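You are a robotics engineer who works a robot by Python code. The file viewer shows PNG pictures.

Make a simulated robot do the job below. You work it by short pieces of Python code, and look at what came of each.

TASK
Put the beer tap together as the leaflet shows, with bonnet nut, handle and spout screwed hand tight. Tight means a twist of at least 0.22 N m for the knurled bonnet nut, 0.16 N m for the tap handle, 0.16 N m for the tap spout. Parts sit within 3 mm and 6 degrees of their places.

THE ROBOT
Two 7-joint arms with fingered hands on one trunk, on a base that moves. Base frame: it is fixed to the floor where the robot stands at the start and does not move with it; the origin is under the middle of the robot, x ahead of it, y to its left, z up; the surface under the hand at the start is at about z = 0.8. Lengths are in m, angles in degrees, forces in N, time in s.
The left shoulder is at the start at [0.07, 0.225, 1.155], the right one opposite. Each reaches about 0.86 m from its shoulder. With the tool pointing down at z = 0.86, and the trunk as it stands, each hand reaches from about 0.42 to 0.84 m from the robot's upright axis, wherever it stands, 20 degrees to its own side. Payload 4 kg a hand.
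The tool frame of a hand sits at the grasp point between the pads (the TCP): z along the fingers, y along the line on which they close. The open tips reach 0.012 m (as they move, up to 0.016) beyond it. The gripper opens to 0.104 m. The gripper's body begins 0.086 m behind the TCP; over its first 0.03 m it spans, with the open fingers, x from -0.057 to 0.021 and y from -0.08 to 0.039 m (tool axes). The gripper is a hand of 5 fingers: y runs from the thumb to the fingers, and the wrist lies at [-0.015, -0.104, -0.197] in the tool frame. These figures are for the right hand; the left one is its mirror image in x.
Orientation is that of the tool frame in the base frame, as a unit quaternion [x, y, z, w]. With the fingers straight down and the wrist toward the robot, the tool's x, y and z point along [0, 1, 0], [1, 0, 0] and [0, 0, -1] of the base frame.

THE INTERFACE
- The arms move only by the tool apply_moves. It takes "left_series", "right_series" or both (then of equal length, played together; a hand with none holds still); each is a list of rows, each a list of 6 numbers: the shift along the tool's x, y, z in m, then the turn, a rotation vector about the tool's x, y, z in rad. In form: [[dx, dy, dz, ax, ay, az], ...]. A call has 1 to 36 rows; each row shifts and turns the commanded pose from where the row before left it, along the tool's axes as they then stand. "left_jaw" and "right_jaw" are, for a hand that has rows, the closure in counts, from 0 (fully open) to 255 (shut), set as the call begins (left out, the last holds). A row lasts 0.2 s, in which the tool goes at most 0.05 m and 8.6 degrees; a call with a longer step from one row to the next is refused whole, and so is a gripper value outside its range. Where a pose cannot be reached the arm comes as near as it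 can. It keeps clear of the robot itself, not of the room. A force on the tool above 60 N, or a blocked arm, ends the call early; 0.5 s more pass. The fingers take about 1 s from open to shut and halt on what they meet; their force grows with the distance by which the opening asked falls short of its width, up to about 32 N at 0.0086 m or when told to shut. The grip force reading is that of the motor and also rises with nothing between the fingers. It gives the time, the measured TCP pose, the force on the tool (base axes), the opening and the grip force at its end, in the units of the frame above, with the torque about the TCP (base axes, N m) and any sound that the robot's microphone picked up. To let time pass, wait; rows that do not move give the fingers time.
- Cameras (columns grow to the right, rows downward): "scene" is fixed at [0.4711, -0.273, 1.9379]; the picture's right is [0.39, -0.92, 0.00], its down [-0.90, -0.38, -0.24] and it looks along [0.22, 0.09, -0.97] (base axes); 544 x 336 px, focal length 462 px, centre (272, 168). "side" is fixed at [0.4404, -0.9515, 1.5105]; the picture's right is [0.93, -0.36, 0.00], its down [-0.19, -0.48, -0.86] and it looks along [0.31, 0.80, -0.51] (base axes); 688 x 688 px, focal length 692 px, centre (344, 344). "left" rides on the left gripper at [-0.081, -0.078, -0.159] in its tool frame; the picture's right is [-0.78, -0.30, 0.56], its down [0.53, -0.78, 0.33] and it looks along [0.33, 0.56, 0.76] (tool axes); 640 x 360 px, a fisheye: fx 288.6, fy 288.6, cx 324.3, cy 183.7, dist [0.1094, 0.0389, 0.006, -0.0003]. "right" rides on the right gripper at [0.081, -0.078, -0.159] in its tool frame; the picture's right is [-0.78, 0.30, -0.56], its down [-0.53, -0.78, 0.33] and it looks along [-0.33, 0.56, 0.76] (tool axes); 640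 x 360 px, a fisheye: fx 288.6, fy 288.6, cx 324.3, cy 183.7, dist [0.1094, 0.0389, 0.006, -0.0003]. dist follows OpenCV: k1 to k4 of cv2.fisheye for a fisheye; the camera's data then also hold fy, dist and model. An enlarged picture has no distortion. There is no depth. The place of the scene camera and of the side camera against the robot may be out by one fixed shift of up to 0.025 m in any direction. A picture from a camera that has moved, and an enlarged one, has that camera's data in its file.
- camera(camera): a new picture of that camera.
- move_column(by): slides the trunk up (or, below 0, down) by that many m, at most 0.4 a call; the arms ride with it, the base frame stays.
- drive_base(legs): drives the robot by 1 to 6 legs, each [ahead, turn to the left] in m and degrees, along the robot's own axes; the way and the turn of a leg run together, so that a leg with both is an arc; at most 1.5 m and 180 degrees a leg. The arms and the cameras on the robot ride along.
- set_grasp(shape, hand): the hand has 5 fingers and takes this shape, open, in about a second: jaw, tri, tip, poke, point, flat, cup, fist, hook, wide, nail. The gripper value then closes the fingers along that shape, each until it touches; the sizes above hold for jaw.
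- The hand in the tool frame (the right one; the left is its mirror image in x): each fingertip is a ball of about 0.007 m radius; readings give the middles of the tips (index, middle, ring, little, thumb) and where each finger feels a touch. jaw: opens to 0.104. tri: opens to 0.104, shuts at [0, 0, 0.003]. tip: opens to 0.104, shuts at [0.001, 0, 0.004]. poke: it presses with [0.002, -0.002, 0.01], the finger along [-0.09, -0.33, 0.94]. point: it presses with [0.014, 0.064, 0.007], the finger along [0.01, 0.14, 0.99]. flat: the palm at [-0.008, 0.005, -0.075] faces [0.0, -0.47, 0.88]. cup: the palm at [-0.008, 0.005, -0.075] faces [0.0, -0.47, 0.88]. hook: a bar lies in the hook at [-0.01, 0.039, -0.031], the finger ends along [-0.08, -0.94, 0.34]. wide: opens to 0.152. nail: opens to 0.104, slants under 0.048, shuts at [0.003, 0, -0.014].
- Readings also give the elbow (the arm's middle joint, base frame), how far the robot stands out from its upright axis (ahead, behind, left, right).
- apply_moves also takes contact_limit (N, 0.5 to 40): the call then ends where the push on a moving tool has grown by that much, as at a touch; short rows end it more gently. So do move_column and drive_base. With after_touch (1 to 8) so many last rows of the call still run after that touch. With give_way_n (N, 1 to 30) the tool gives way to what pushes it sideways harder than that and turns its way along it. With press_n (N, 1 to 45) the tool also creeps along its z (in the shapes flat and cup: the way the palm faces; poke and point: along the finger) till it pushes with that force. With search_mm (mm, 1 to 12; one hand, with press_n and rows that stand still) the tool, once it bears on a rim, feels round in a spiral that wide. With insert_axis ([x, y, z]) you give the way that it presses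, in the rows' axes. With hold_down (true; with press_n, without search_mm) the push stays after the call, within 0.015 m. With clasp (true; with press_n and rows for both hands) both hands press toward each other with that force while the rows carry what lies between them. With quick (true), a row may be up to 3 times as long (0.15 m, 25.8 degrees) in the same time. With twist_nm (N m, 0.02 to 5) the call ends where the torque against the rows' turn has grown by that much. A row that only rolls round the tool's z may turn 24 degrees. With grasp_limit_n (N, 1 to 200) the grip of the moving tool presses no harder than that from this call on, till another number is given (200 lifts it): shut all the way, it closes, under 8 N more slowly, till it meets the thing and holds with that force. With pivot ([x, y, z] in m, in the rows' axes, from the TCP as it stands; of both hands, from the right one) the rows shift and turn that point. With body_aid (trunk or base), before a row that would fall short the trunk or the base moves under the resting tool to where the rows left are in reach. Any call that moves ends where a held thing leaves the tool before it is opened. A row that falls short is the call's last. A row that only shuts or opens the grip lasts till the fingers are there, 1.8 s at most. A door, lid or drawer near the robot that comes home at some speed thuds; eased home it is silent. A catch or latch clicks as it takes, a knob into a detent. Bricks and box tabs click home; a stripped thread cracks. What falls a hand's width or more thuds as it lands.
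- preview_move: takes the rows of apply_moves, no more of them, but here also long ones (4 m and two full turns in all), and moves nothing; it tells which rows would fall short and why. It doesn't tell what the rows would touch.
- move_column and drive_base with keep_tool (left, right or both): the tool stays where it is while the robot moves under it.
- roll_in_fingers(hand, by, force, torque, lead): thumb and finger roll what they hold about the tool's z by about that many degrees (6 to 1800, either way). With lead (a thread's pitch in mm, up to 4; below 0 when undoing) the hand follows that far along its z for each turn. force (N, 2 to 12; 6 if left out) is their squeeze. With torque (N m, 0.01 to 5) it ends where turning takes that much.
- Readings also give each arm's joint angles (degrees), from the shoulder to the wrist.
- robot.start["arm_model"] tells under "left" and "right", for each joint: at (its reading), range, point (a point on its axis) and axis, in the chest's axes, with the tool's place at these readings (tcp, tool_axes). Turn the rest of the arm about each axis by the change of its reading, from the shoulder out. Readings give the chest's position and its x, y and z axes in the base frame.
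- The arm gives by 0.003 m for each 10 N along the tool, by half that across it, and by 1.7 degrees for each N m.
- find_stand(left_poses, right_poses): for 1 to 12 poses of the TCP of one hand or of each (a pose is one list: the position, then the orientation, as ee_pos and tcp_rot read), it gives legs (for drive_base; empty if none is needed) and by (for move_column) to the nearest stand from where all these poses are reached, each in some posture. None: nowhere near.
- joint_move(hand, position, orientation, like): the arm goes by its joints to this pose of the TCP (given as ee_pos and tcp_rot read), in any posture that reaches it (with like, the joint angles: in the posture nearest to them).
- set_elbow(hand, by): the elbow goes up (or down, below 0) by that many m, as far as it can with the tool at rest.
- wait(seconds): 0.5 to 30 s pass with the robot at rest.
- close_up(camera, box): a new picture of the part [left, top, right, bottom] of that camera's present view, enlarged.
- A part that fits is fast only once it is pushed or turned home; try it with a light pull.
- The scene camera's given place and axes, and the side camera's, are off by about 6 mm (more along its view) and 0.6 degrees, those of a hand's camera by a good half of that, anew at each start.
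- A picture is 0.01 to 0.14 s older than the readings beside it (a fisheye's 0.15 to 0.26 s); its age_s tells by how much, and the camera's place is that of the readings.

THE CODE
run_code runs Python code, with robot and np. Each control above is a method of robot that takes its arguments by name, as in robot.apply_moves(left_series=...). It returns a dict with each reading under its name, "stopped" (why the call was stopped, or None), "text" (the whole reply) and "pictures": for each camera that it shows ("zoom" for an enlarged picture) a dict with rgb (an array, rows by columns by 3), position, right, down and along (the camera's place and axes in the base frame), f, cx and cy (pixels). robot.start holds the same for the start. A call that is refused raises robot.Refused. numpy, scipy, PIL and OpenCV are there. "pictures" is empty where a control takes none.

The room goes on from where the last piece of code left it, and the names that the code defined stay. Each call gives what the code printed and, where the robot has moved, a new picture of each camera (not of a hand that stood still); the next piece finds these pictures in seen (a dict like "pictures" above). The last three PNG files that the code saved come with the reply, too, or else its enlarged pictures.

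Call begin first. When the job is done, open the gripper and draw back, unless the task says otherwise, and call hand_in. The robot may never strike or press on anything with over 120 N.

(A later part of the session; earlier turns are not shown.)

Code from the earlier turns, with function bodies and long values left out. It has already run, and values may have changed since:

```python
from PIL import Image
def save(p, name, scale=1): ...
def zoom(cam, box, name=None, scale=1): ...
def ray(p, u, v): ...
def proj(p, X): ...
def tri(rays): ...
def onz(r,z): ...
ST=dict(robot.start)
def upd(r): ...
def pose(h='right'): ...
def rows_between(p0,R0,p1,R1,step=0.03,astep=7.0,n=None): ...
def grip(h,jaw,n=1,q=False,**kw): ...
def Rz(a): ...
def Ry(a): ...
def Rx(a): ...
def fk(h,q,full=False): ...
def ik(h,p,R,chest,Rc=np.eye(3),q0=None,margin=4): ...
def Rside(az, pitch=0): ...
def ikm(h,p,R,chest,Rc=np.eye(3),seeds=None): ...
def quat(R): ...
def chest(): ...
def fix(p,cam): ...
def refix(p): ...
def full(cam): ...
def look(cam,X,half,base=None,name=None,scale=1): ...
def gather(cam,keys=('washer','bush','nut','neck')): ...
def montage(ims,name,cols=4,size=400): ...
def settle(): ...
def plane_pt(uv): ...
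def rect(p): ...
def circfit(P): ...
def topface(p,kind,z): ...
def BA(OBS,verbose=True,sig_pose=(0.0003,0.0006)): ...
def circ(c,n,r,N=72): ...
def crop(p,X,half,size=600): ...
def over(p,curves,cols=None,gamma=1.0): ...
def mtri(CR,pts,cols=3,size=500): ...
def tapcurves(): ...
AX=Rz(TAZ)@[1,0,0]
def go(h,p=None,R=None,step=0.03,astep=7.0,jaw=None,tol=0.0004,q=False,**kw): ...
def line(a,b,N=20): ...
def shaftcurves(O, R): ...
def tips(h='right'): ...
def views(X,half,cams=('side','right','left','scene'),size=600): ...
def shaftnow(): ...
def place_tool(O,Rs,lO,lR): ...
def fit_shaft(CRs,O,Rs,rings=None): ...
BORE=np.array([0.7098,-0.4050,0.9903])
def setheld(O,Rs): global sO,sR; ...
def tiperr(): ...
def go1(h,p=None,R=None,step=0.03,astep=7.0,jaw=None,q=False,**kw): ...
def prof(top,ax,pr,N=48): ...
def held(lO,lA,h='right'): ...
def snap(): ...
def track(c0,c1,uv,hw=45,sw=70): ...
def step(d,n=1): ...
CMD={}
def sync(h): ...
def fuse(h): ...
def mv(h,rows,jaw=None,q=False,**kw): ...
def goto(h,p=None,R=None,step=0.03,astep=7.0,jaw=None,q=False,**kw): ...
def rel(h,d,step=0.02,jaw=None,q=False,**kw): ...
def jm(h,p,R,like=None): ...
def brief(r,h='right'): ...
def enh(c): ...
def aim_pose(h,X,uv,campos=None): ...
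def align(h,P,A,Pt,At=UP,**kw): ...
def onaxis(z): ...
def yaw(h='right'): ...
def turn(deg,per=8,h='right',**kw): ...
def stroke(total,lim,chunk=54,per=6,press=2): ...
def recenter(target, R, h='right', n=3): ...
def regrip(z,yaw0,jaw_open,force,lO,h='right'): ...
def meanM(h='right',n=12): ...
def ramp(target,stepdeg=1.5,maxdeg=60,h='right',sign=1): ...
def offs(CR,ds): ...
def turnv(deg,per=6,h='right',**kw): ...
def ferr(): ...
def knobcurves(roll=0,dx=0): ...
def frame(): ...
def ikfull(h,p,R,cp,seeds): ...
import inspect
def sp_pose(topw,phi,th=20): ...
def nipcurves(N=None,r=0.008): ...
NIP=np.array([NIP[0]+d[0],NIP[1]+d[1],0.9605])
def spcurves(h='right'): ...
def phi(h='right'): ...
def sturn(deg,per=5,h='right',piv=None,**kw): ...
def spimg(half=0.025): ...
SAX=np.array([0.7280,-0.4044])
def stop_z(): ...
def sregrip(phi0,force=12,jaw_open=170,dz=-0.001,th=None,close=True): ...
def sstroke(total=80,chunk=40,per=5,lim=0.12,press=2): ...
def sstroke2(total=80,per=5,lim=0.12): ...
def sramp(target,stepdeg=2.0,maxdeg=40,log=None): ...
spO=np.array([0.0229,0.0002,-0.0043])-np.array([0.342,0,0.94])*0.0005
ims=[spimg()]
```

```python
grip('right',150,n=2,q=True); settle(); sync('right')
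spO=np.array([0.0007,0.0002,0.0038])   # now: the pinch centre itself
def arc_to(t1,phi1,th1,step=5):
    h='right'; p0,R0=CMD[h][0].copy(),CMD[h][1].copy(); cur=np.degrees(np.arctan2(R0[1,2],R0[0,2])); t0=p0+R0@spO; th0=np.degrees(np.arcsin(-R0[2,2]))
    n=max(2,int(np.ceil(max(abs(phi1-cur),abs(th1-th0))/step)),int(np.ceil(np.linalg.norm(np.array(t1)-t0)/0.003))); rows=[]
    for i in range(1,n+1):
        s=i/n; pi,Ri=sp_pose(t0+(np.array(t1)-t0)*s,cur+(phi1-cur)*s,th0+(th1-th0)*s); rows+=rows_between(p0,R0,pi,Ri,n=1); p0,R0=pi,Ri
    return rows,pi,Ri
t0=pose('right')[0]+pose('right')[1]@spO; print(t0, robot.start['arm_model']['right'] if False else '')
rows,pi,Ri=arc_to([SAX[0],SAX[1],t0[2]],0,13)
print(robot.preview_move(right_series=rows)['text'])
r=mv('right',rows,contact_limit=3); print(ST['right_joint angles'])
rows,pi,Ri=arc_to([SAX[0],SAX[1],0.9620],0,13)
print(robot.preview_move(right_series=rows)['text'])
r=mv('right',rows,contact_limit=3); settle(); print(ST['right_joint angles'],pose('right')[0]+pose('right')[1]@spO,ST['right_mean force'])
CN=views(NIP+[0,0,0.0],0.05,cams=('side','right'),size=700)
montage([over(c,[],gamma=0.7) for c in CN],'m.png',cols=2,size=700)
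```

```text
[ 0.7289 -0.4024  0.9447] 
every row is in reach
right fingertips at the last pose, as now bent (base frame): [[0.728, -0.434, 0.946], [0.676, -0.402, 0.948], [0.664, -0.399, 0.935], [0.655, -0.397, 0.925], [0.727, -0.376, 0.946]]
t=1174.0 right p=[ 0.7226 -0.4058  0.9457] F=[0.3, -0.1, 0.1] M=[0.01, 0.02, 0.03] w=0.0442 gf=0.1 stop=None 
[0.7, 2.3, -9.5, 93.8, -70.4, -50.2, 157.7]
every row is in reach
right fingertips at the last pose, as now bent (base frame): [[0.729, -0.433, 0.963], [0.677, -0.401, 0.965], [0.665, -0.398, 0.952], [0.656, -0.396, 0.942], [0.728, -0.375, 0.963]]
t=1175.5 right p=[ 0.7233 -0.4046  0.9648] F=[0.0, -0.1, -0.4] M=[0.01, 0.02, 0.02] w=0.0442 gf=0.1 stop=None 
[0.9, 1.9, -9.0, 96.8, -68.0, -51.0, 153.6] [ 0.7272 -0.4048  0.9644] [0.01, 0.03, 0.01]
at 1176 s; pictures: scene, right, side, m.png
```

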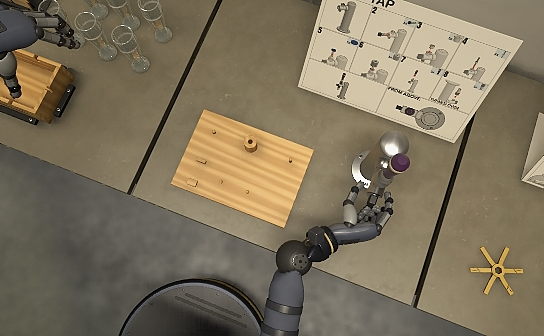

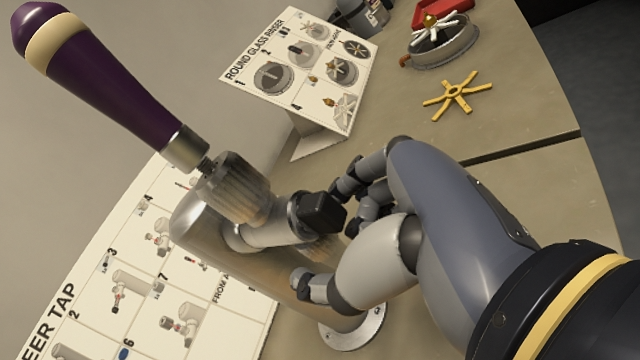

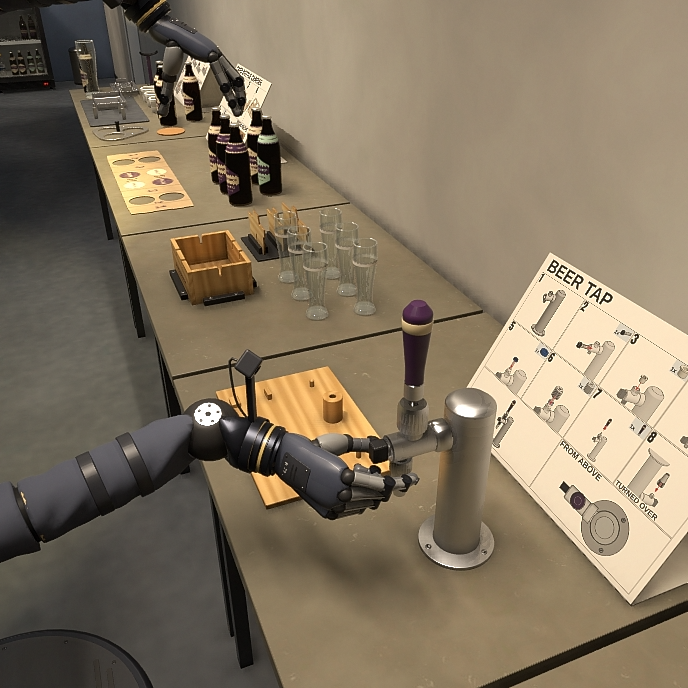

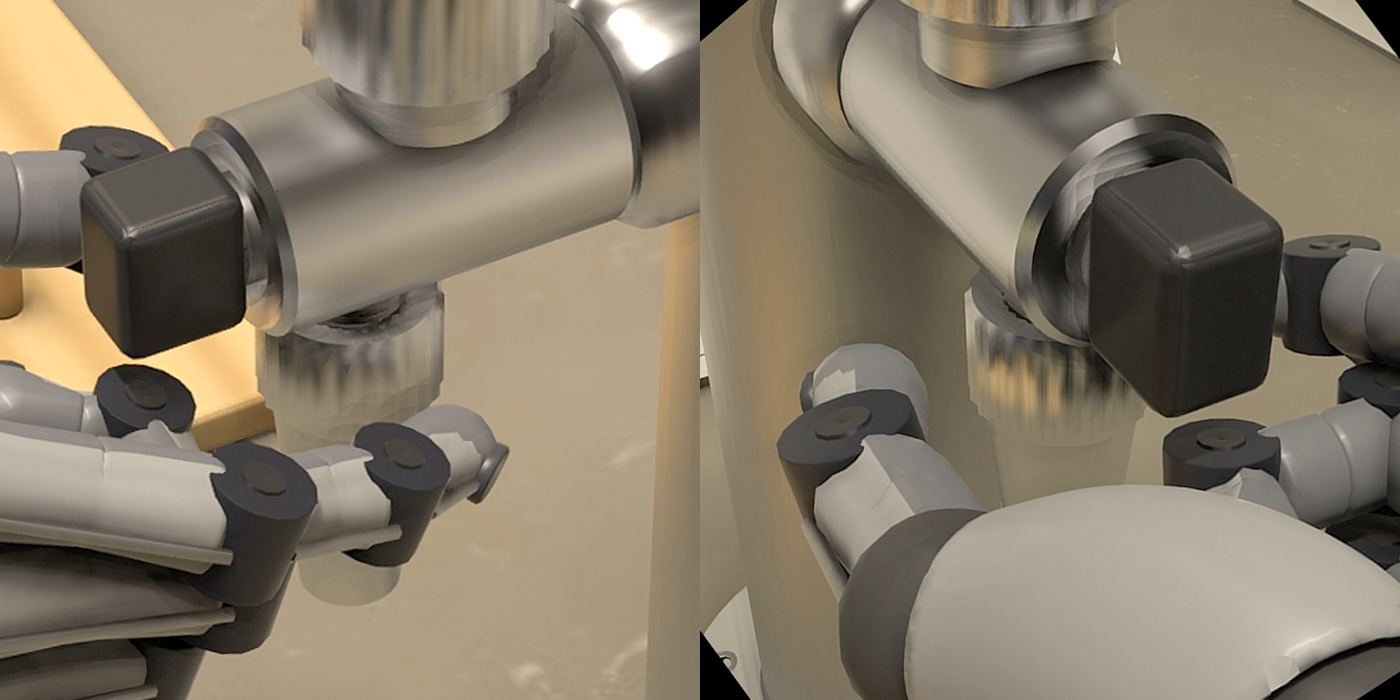

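```python
rel('right',[0.0003,0,-0.001],q=True); settle()
grip('right',255,n=3,grasp_limit_n=26,q=True); settle()
print(pose('right')[0]+pose('right')[1]@spO,ST['right_mean force'],ST['right_grip_force'],ST['right_grip_width'],ST['right_touch'],ST['right_fingertips'])
meanM('right',6)
ims=[spimg()]
CN=views(NIP+[0,0,0.0],0.04,cams=('side','right'),size=700)
montage([over(c,[],gamma=0.7) for c in CN],'m.png',cols=2,size=700)
```

```text
[ 0.7295 -0.4051  0.9629] [-0.01, 1.97, -0.36] 26.3 0.0199 [[0.001, 0.0141, 0.0038], None, None, None, [-0.0002, -0.0128, 0.0026]] [[0.0013, 0.0176, 0.0036], [-0.008, -0.0038, -0.0584], [-0.0241, -0.0056, -0.0656], [-0.0367, -0.0069, -0.0695], [0.0003, -0.0167, 0.0032]]
M [0.02  0.002 0.07 ] +- [0.01  0.007 0.003] F [-0.08  1.9   0.32] Mz series [0.06 0.07 0.08 0.06 0.07 0.08] ['right_touch: [[0.0015, 0.0131, 0.0029], -, -, -, [0.0008, -0.0124, 0.0025]]']
at 1183 s; pictures: scene, right, side, m.png
```

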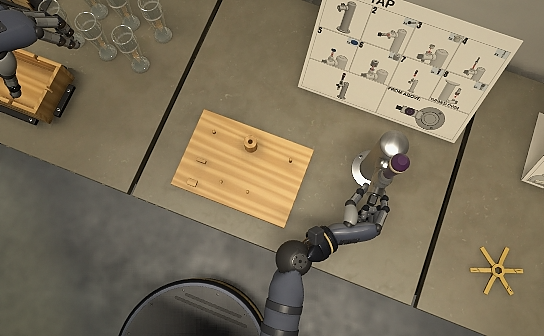

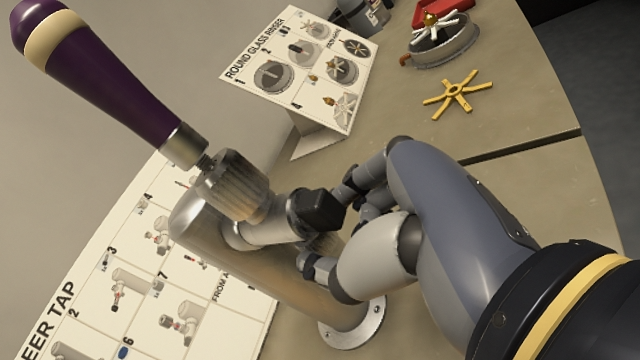

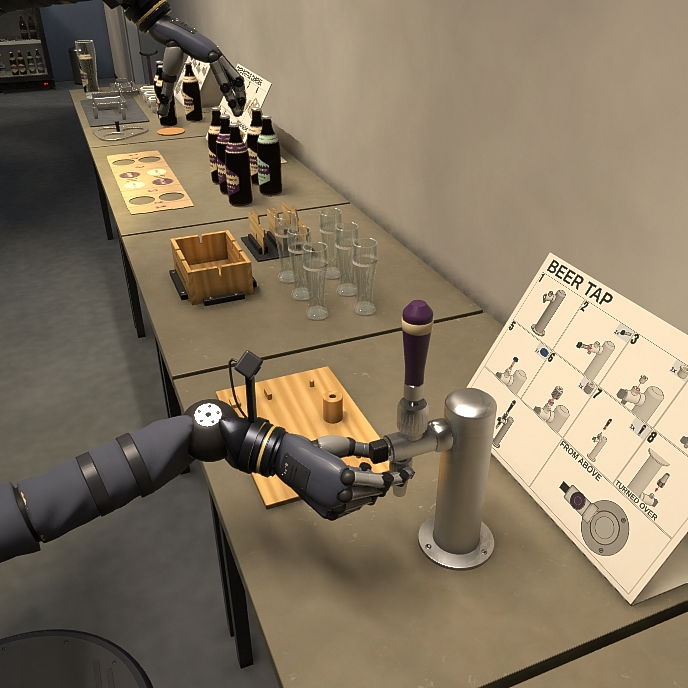

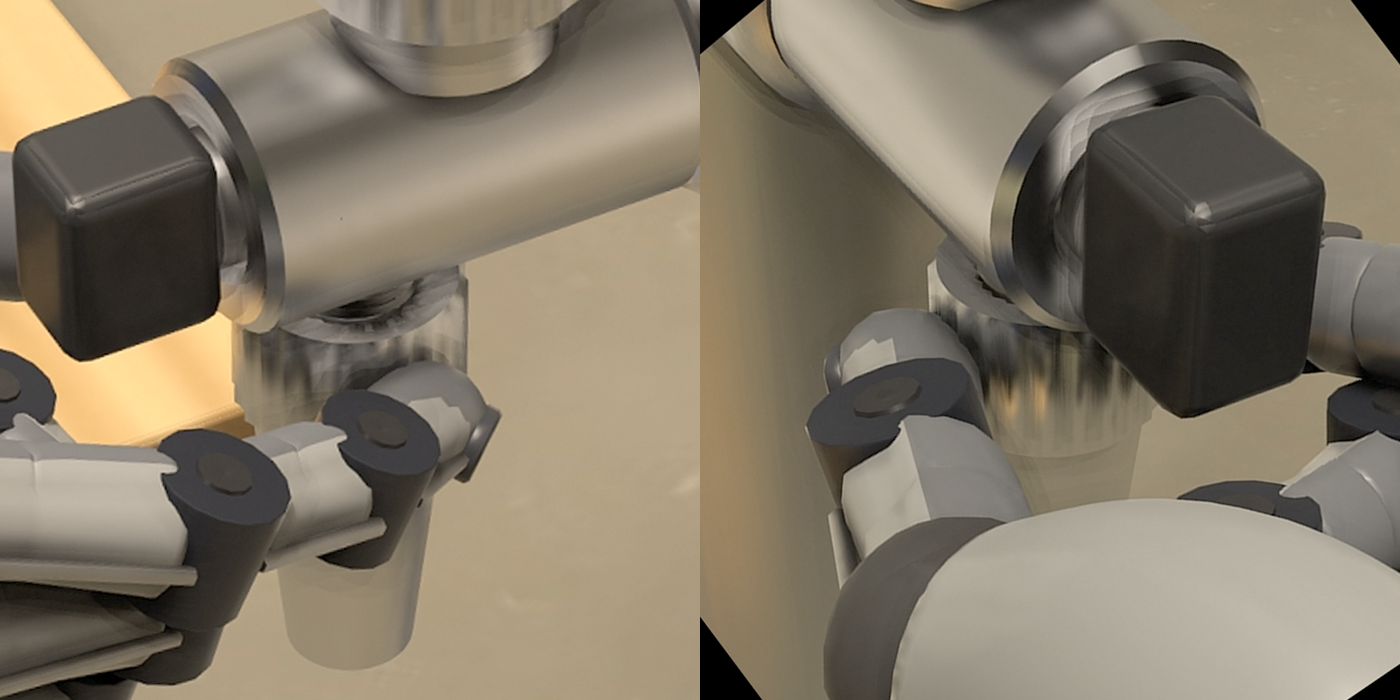

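```python
def knimg(): return views(np.array([SAX[0],SAX[1],0.966]),0.018,cams=('side',),size=400)[0]
ims=[knimg()]; tot=0; LOG=[]
while tot<24:
    h='right'; p0,R0=CMD[h][0].copy(),CMD[h][1].copy(); t0=p0+R0@spO; Ri=Rz(1.5)@R0; pi=t0-Ri@spO
    r=mv(h,rows_between(p0,R0,pi,Ri,n=1),q=True); tot+=1.5
    if any(w in r['text'] for w in ('sound','crack','heard')): print(r['text']); break
    ms=[-ST['right_moment'][2]]
    for i in range(2): settle(); ms.append(-ST['right_moment'][2])
    LOG.append((tot,round(np.mean(ms),3),ST['right_mean force'])); ims.append(knimg())
    if np.mean(ms)>0.235 or np.linalg.norm(ST['right_mean force'])>8: break
for l in LOG: print(l)
meanM('right',8)
montage([over(c,[],gamma=0.7) for c in ims[-12:]],'m.png',cols=4,size=400)
```

```text
(1.5, np.float64(-0.043), [-0.04, 1.76, -0.37])
(3.0, np.float64(0.02), [-0.54, 2.61, -0.36])
(4.5, np.float64(0.03), [-0.14, 1.7, 0.16])
(6.0, np.float64(0.067), [-0.66, 1.28, -0.29])
(7.5, np.float64(0.093), [-1.69, 2.73, 0.04])
(9.0, np.float64(0.147), [-0.58, 2.22, 0.3])
(10.5, np.float64(0.203), [0.27, 1.26, -0.46])
(12.0, np.float64(0.227), [0.22, 2.54, 0.01])
(13.5, np.float64(0.23), [0.24, 2.34, -0.21])
(15.0, np.float64(0.25), [0.74, 2.17, 0.06])
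M [-0.054 -0.012 -0.245] +- [0.004 0.008 0.006] F [1.21 1.92 0.01] Mz series [-0.27 -0.22 -0.24 -0.24 -0.25 -0.27 -0.24 -0.23] ['right_touch: [[-0.0004, 0.0124, 0.0026], -, -, -, [0.0007, -0.014, 0.0015]]']
at 1203 s; pictures: scene, right, side, m.png
```

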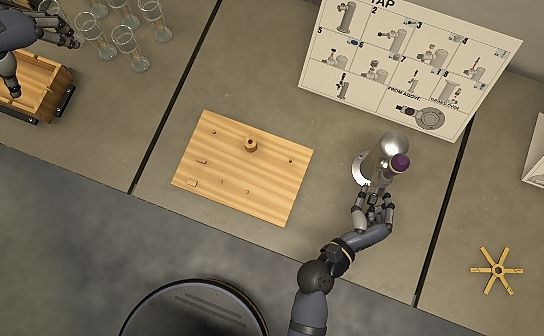

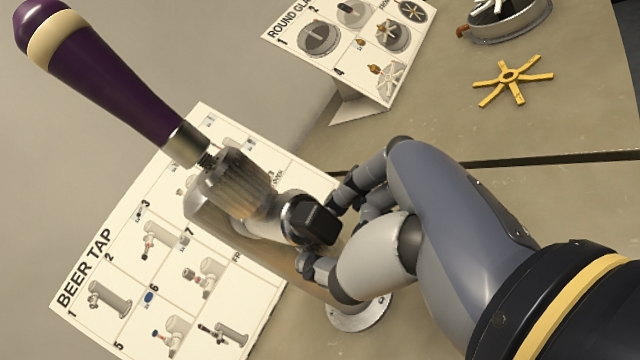

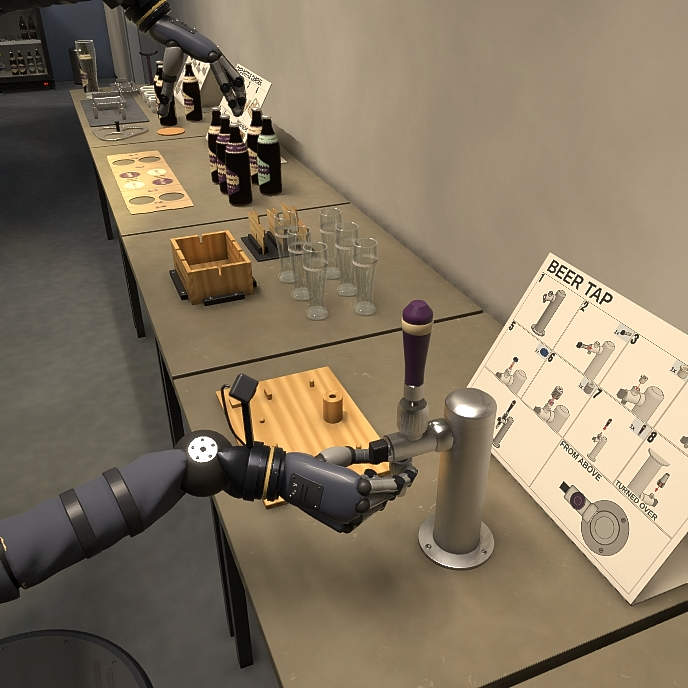

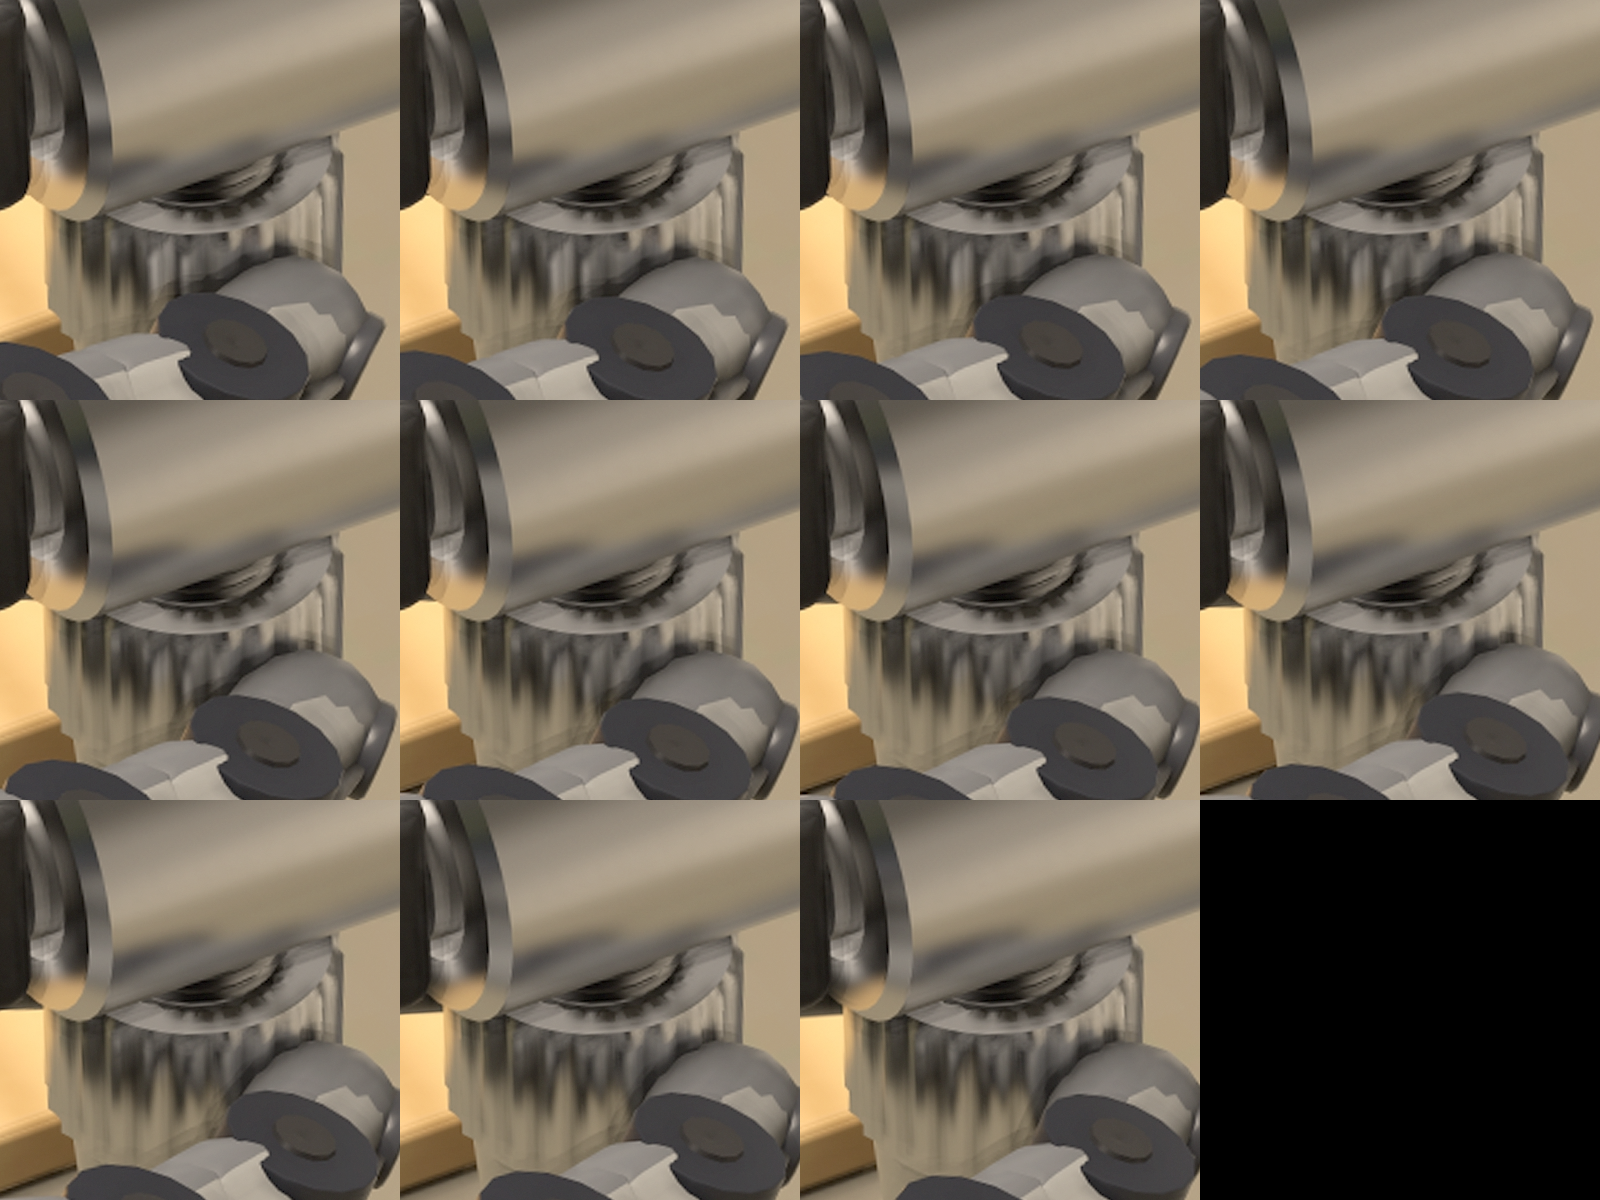

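```python
grip('right',140,n=3); settle(); sync('right')
go1('right',CMD['right'][0]+[0,0,-0.015],None,step=0.005,contact_limit=3)
R=CMD['right'][1]; b=np.array([R[0,2],R[1,2],0]); b/=np.linalg.norm(b)
go1('right',CMD['right'][0]-b*0.075,None,step=0.01,contact_limit=3)
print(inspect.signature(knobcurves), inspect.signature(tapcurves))
CN=views(BORE+[0.0,0,0.0],0.03,cams=('side','scene'),size=700)
montage([over(c,knobcurves(),gamma=0.7) for c in CN]+[over(c,[],gamma=0.7) for c in views(BORE+[0.02,0,0.05],0.15,cams=('side','right'),size=700)],'m.png',cols=2,size=700)
```

```text
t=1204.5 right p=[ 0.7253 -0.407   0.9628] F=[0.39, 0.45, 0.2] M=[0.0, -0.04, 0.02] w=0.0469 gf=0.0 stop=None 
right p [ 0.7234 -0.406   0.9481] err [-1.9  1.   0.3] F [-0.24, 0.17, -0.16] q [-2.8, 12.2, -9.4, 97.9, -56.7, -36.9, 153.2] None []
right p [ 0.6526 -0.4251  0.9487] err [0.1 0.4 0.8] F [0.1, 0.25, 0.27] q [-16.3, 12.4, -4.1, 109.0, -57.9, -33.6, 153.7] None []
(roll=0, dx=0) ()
at 1211 s; pictures: scene, right, side, m.png
```

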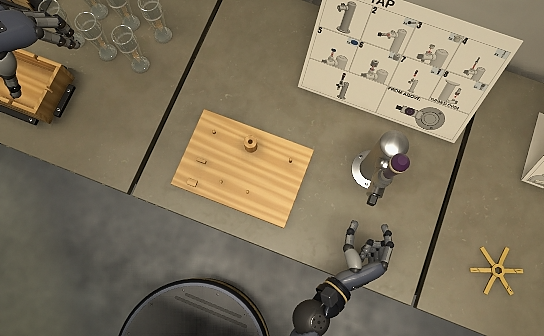

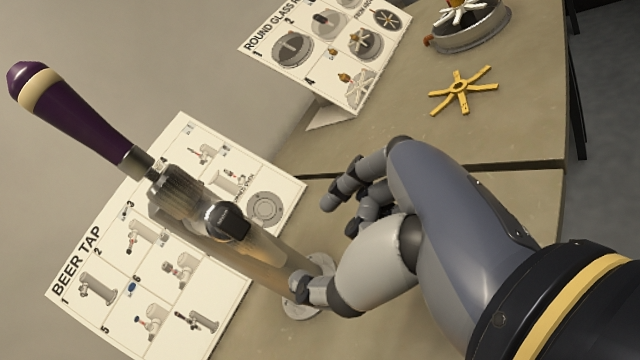

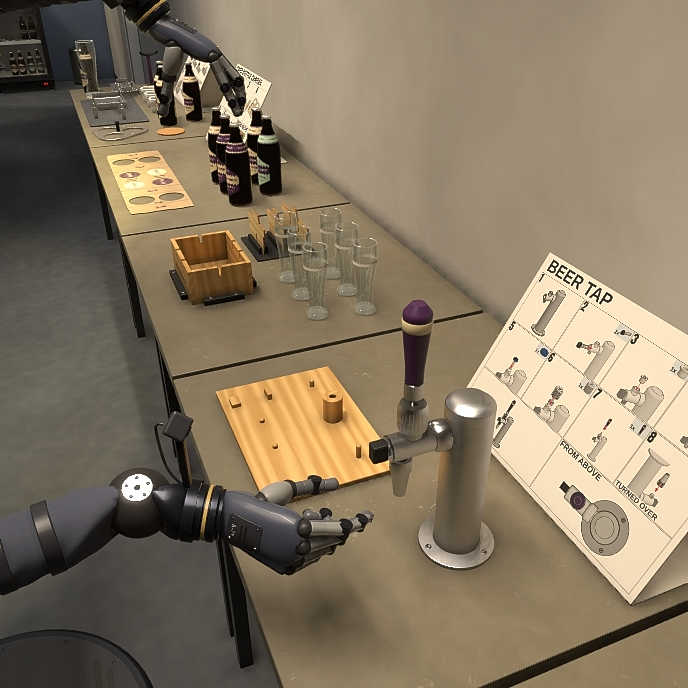

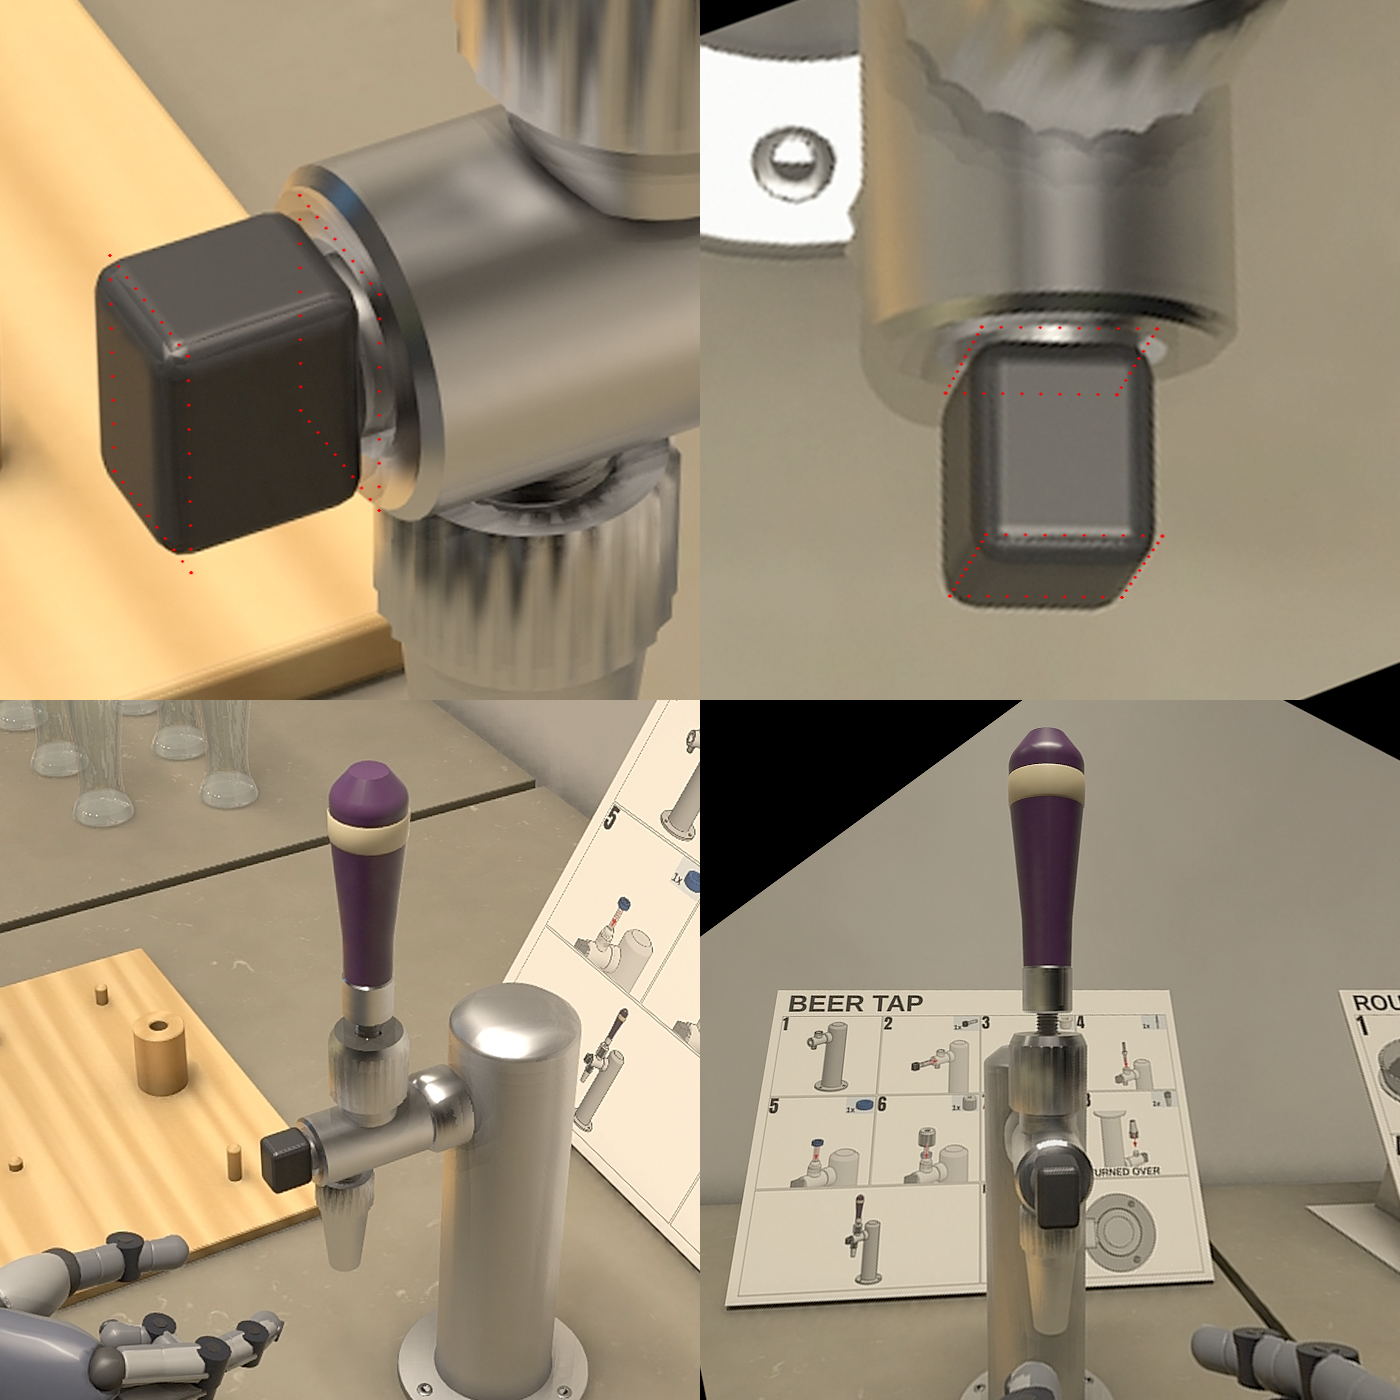

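```python
upd(robot.set_grasp(shape='poke',hand='right')); settle(); sync('right')
print(ST['right_fingertips'])
ball=np.array(ST['right_fingertips'][0])
KF=BORE-AX*0.0204
Rk=Rside(0,12); pk=KF-AX*0.018-Rk@ball
print(robot.preview_move(right_series=rows_between(*CMD['right'][:2],pk,Rk,0.02))['text'])
go1('right',pk,Rk,step=0.01,astep=4,contact_limit=3)
CN=views(KF,0.04,cams=('side','scene'),size=700)
montage([over(c,knobcurves()+[line(KF,KF-AX*0.02)],gamma=0.7) for c in CN],'m.png',cols=2,size=700)
```

```text
[[0.0028, -0.0001, 0.0028], [-0.0098, -0.0033, -0.0464], [-0.0246, -0.0068, -0.055], [-0.0376, -0.0095, -0.0619], [0.0069, -0.0045, -0.0387]]
every row is in reach
right fingertips at the last pose, as now bent (base frame): [[0.672, -0.406, 0.988], [0.621, -0.403, 0.987], [0.609, -0.399, 0.973], [0.6, -0.397, 0.962], [0.632, -0.402, 1.001]]
right p [ 0.6674 -0.4072  0.9861] err [-0.7 -1.2 -2. ] F [0.58, -0.08, -0.23] q [-8.2, 3.4, -10.2, 109.4, -67.7, -53.6, 151.4] None []
at 1216 s; pictures: scene, right, side, m.png
```

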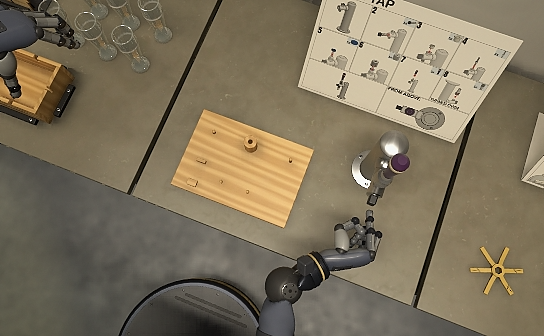

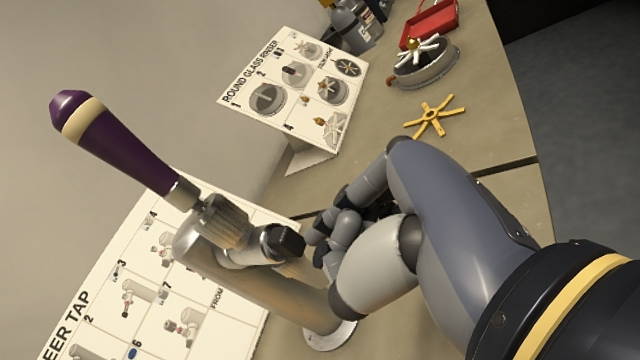

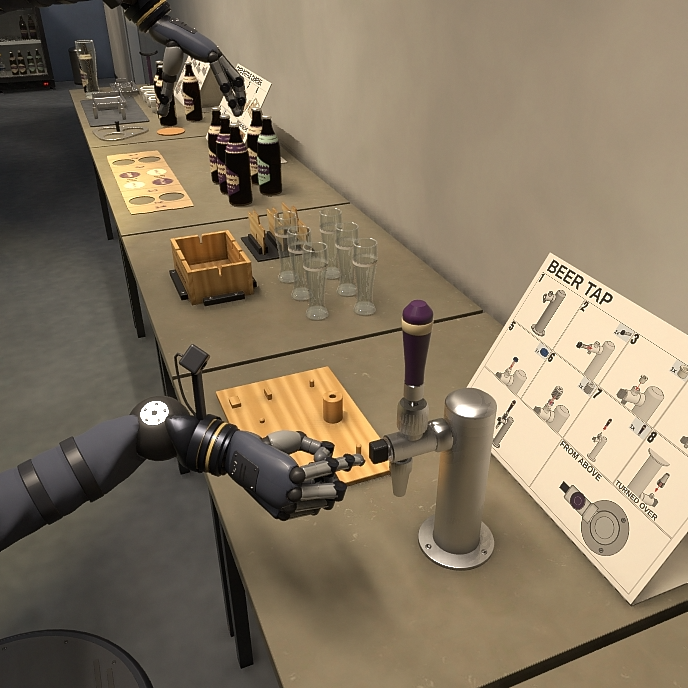

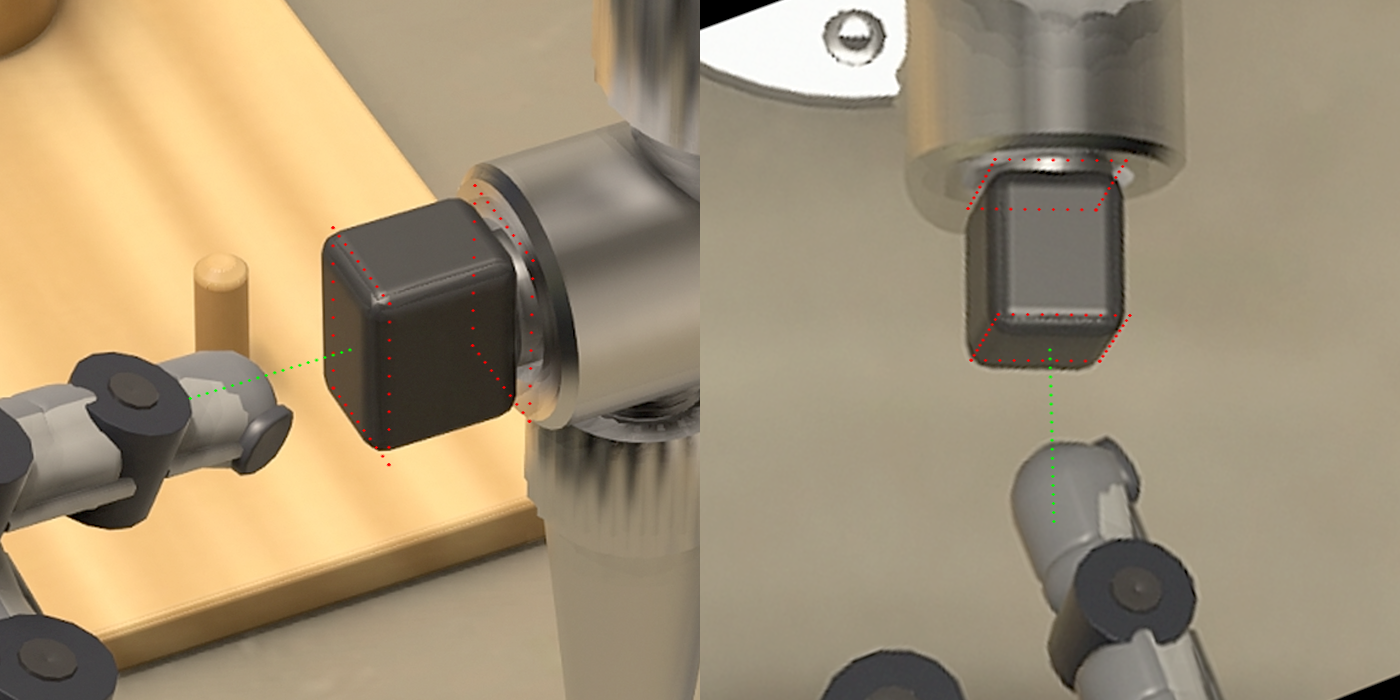

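```python
H0=views(np.array([0.7393,-0.4046,1.10]),0.09,cams=('side',),size=600)[0]
go1('right',CMD['right'][0]+AX*0.007+[0,0.0015,0.0015],None,step=0.003,contact_limit=3)
ims=[]
for i in range(20):
    r=rel('right',AX*0.0006,q=True); settle(); F=ST['right_mean force']
    print(i,(pose('right')[0]+pose('right')[1]@ball).round(4),F,[l for l in r['text'].split('\n') if any(w in l for w in ('sound','heard','click'))])
    if -F[0]>4.5: break
CN=views(BORE,0.03,cams=('side','scene'),size=700)
H1=views(np.array([0.7393,-0.4046,1.10]),0.09,cams=('side',),size=600)[0]
montage([over(c,knobcurves(),gamma=0.7) for c in CN]+[over(c,[line(np.array([0.7393,-0.4046,1.0]),np.array([0.7393,-0.4046,1.19]))]) for c in (H0,H1)],'m.png',cols=2,size=700)
```

```text
right p [ 0.6746 -0.4059  0.9887] err [-0.1 -1.   0. ] F [0.02, 0.42, 0.31] q [-6.0, 7.8, -14.1, 108.7, -65.5, -58.4, 153.3] None []
0 [ 0.678  -0.4046  0.9911] [-0.33, 0.13, 0.34] []
1 [ 0.6778 -0.4046  0.9911] [0.14, -0.57, -0.13] []
2 [ 0.6813 -0.4065  0.9902] [-0.73, -0.21, 0.0] []
3 [ 0.6813 -0.4065  0.9903] [-0.28, -0.22, -0.13] []
4 [ 0.6797 -0.4035  0.9896] [-1.99, -0.3, 0.65] []
5 [ 0.6798 -0.4032  0.9897] [-2.22, -0.65, -0.03] []
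6 [ 0.6821 -0.4045  0.9894] [-3.48, -0.7, -0.3] []
7 [ 0.6819 -0.4042  0.9906] [-4.13, 0.83, -0.39] []
8 [ 0.6821 -0.4042  0.9906] [-4.23, 0.43, -0.08] []
9 [ 0.6821 -0.4042  0.9906] [-4.43, 0.06, 0.12] []
10 [ 0.6823 -0.4046  0.9906] [-7.25, 0.59, -0.27] []
at 1230 s; pictures: scene, right, side, m.png
```

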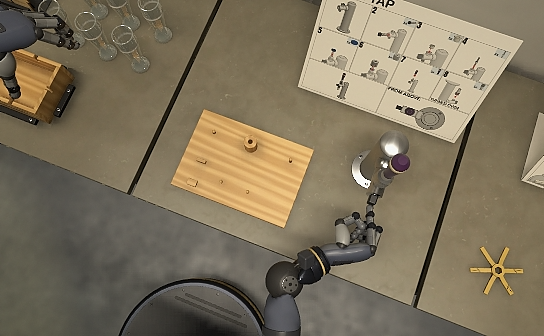

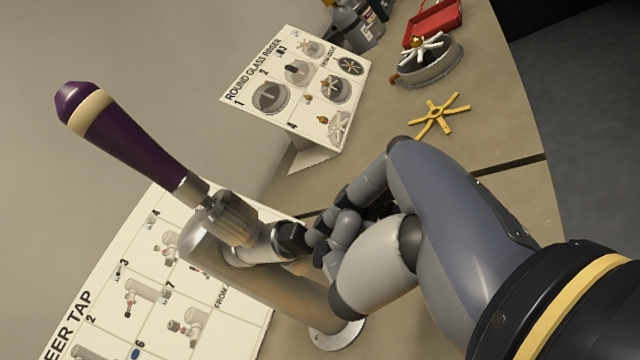

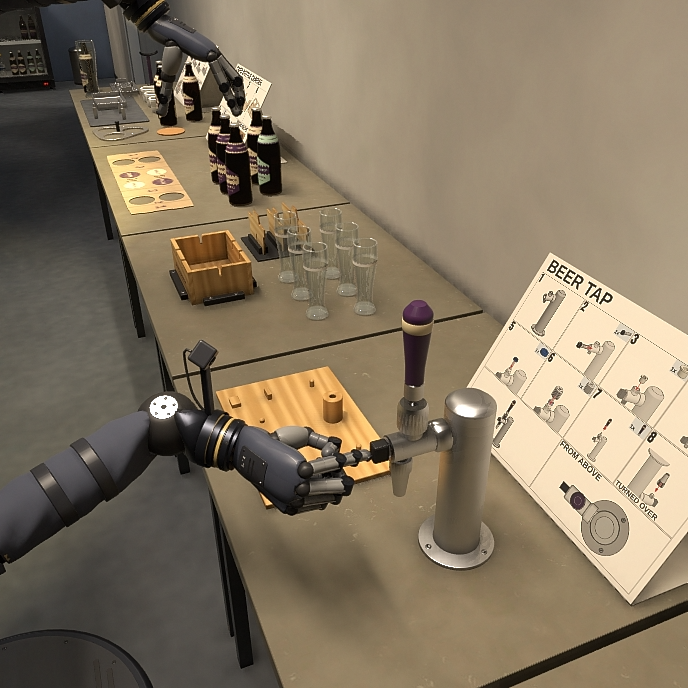

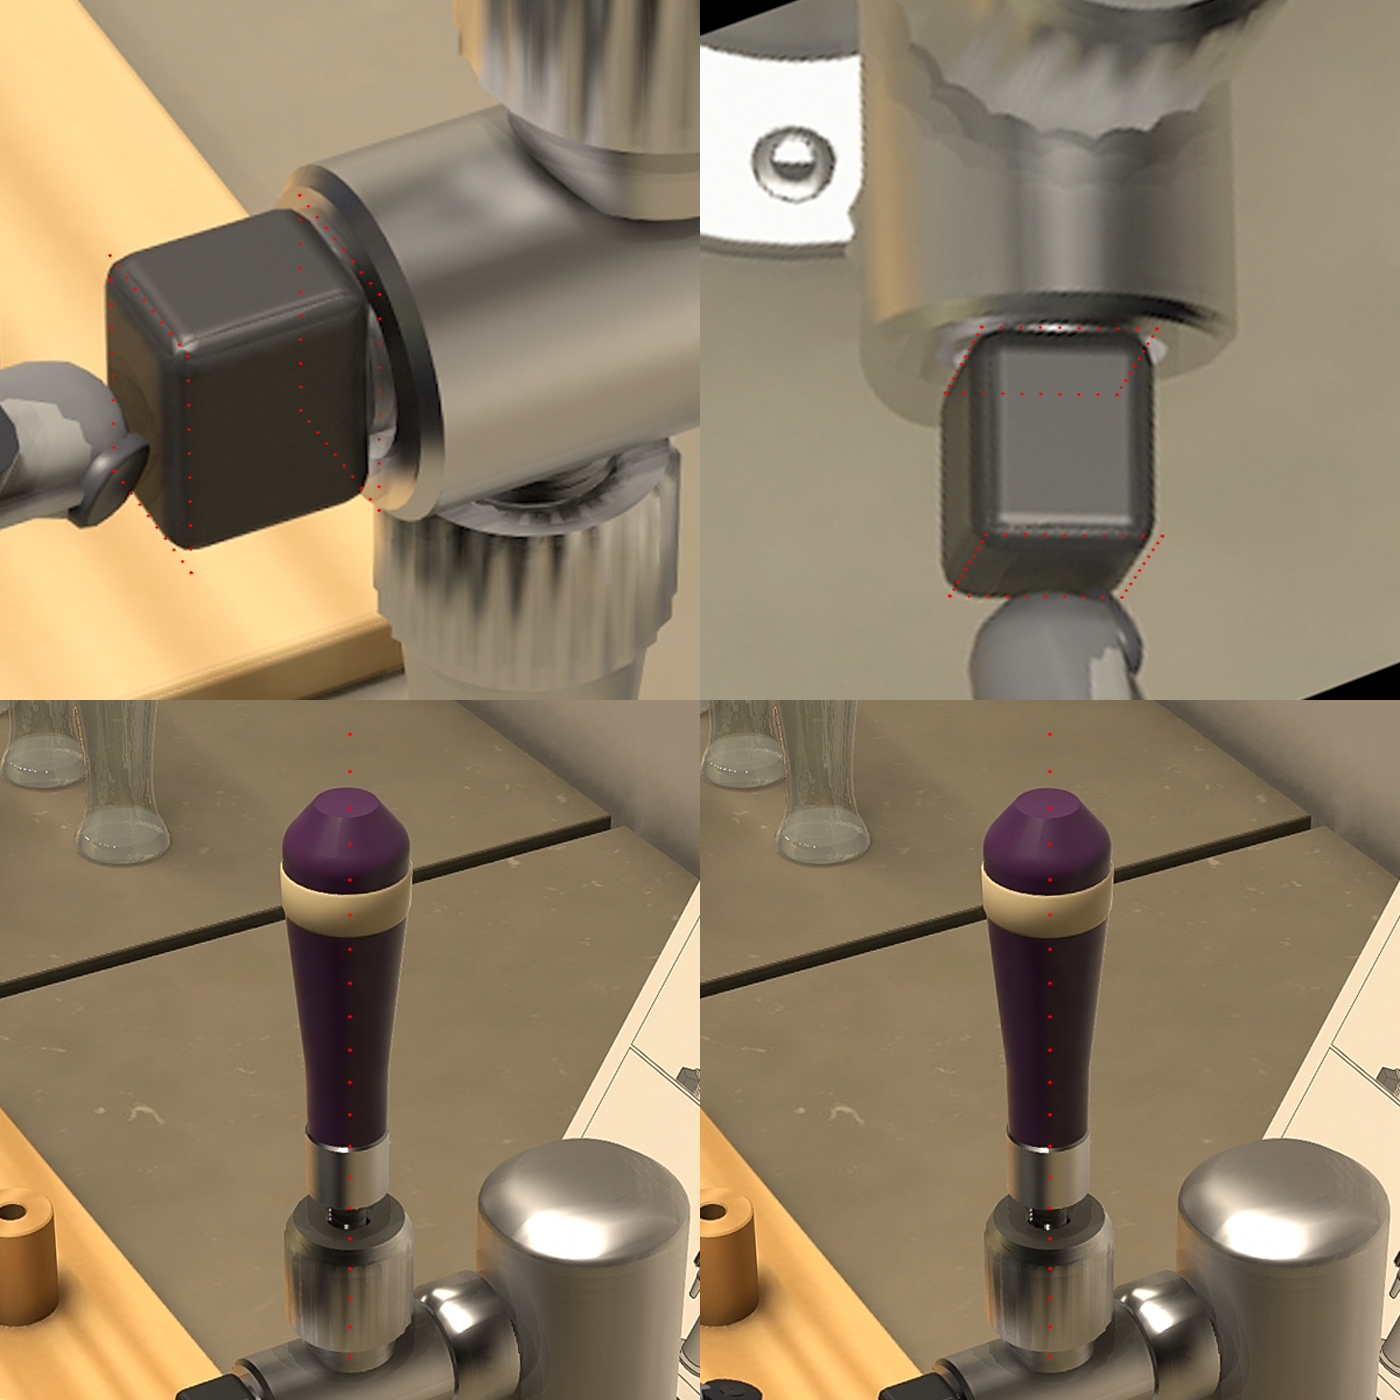

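```python
go1('right',CMD['right'][0]-AX*0.05,None,step=0.005)
go1('right',CMD['right'][0]+[-0.045,-0.03,0.0],Rside(15,12),step=0.02,contact_limit=5)
upd(robot.wait(seconds=3))
a=views(BORE,0.03,cams=('side',),size=700)[0]
b=views(BORE+[0.03,0,0.05],0.14,cams=('side',),size=700)[0]
c=views(np.array([0.70,-0.10,0.815]),0.18,cams=('scene',),size=700)[0]
d=views(BORE+[0.02,0,0.05],0.14,cams=('right',),size=700)
montage([over(a,knobcurves(),gamma=0.7),b,c]+d,'m.png',cols=2,size=700)
z=robot.close_up(camera='side',box=[480,390,540,450])['pictures']['zoom']; Image.fromarray(np.asarray(z['rgb']).astype(np.uint8)).save('lf.png')
```

```text
right p [ 0.6316 -0.4051  0.9854] err [ 0.7  0.9 -2.9] F [0.26, 0.02, 0.02] q [-12.5, 12.1, -17.4, 115.0, -66.6, -62.6, 156.7] None []
right p [ 0.5877 -0.4367  0.9875] err [ 1.7 -0.8 -0.4] F [-0.02, 0.2, 0.01] q [-27.9, 23.8, -7.0, 123.1, -58.0, -43.3, 161.1] None []
at 1239 s; pictures: scene, right, side, m.png, lf.png
```

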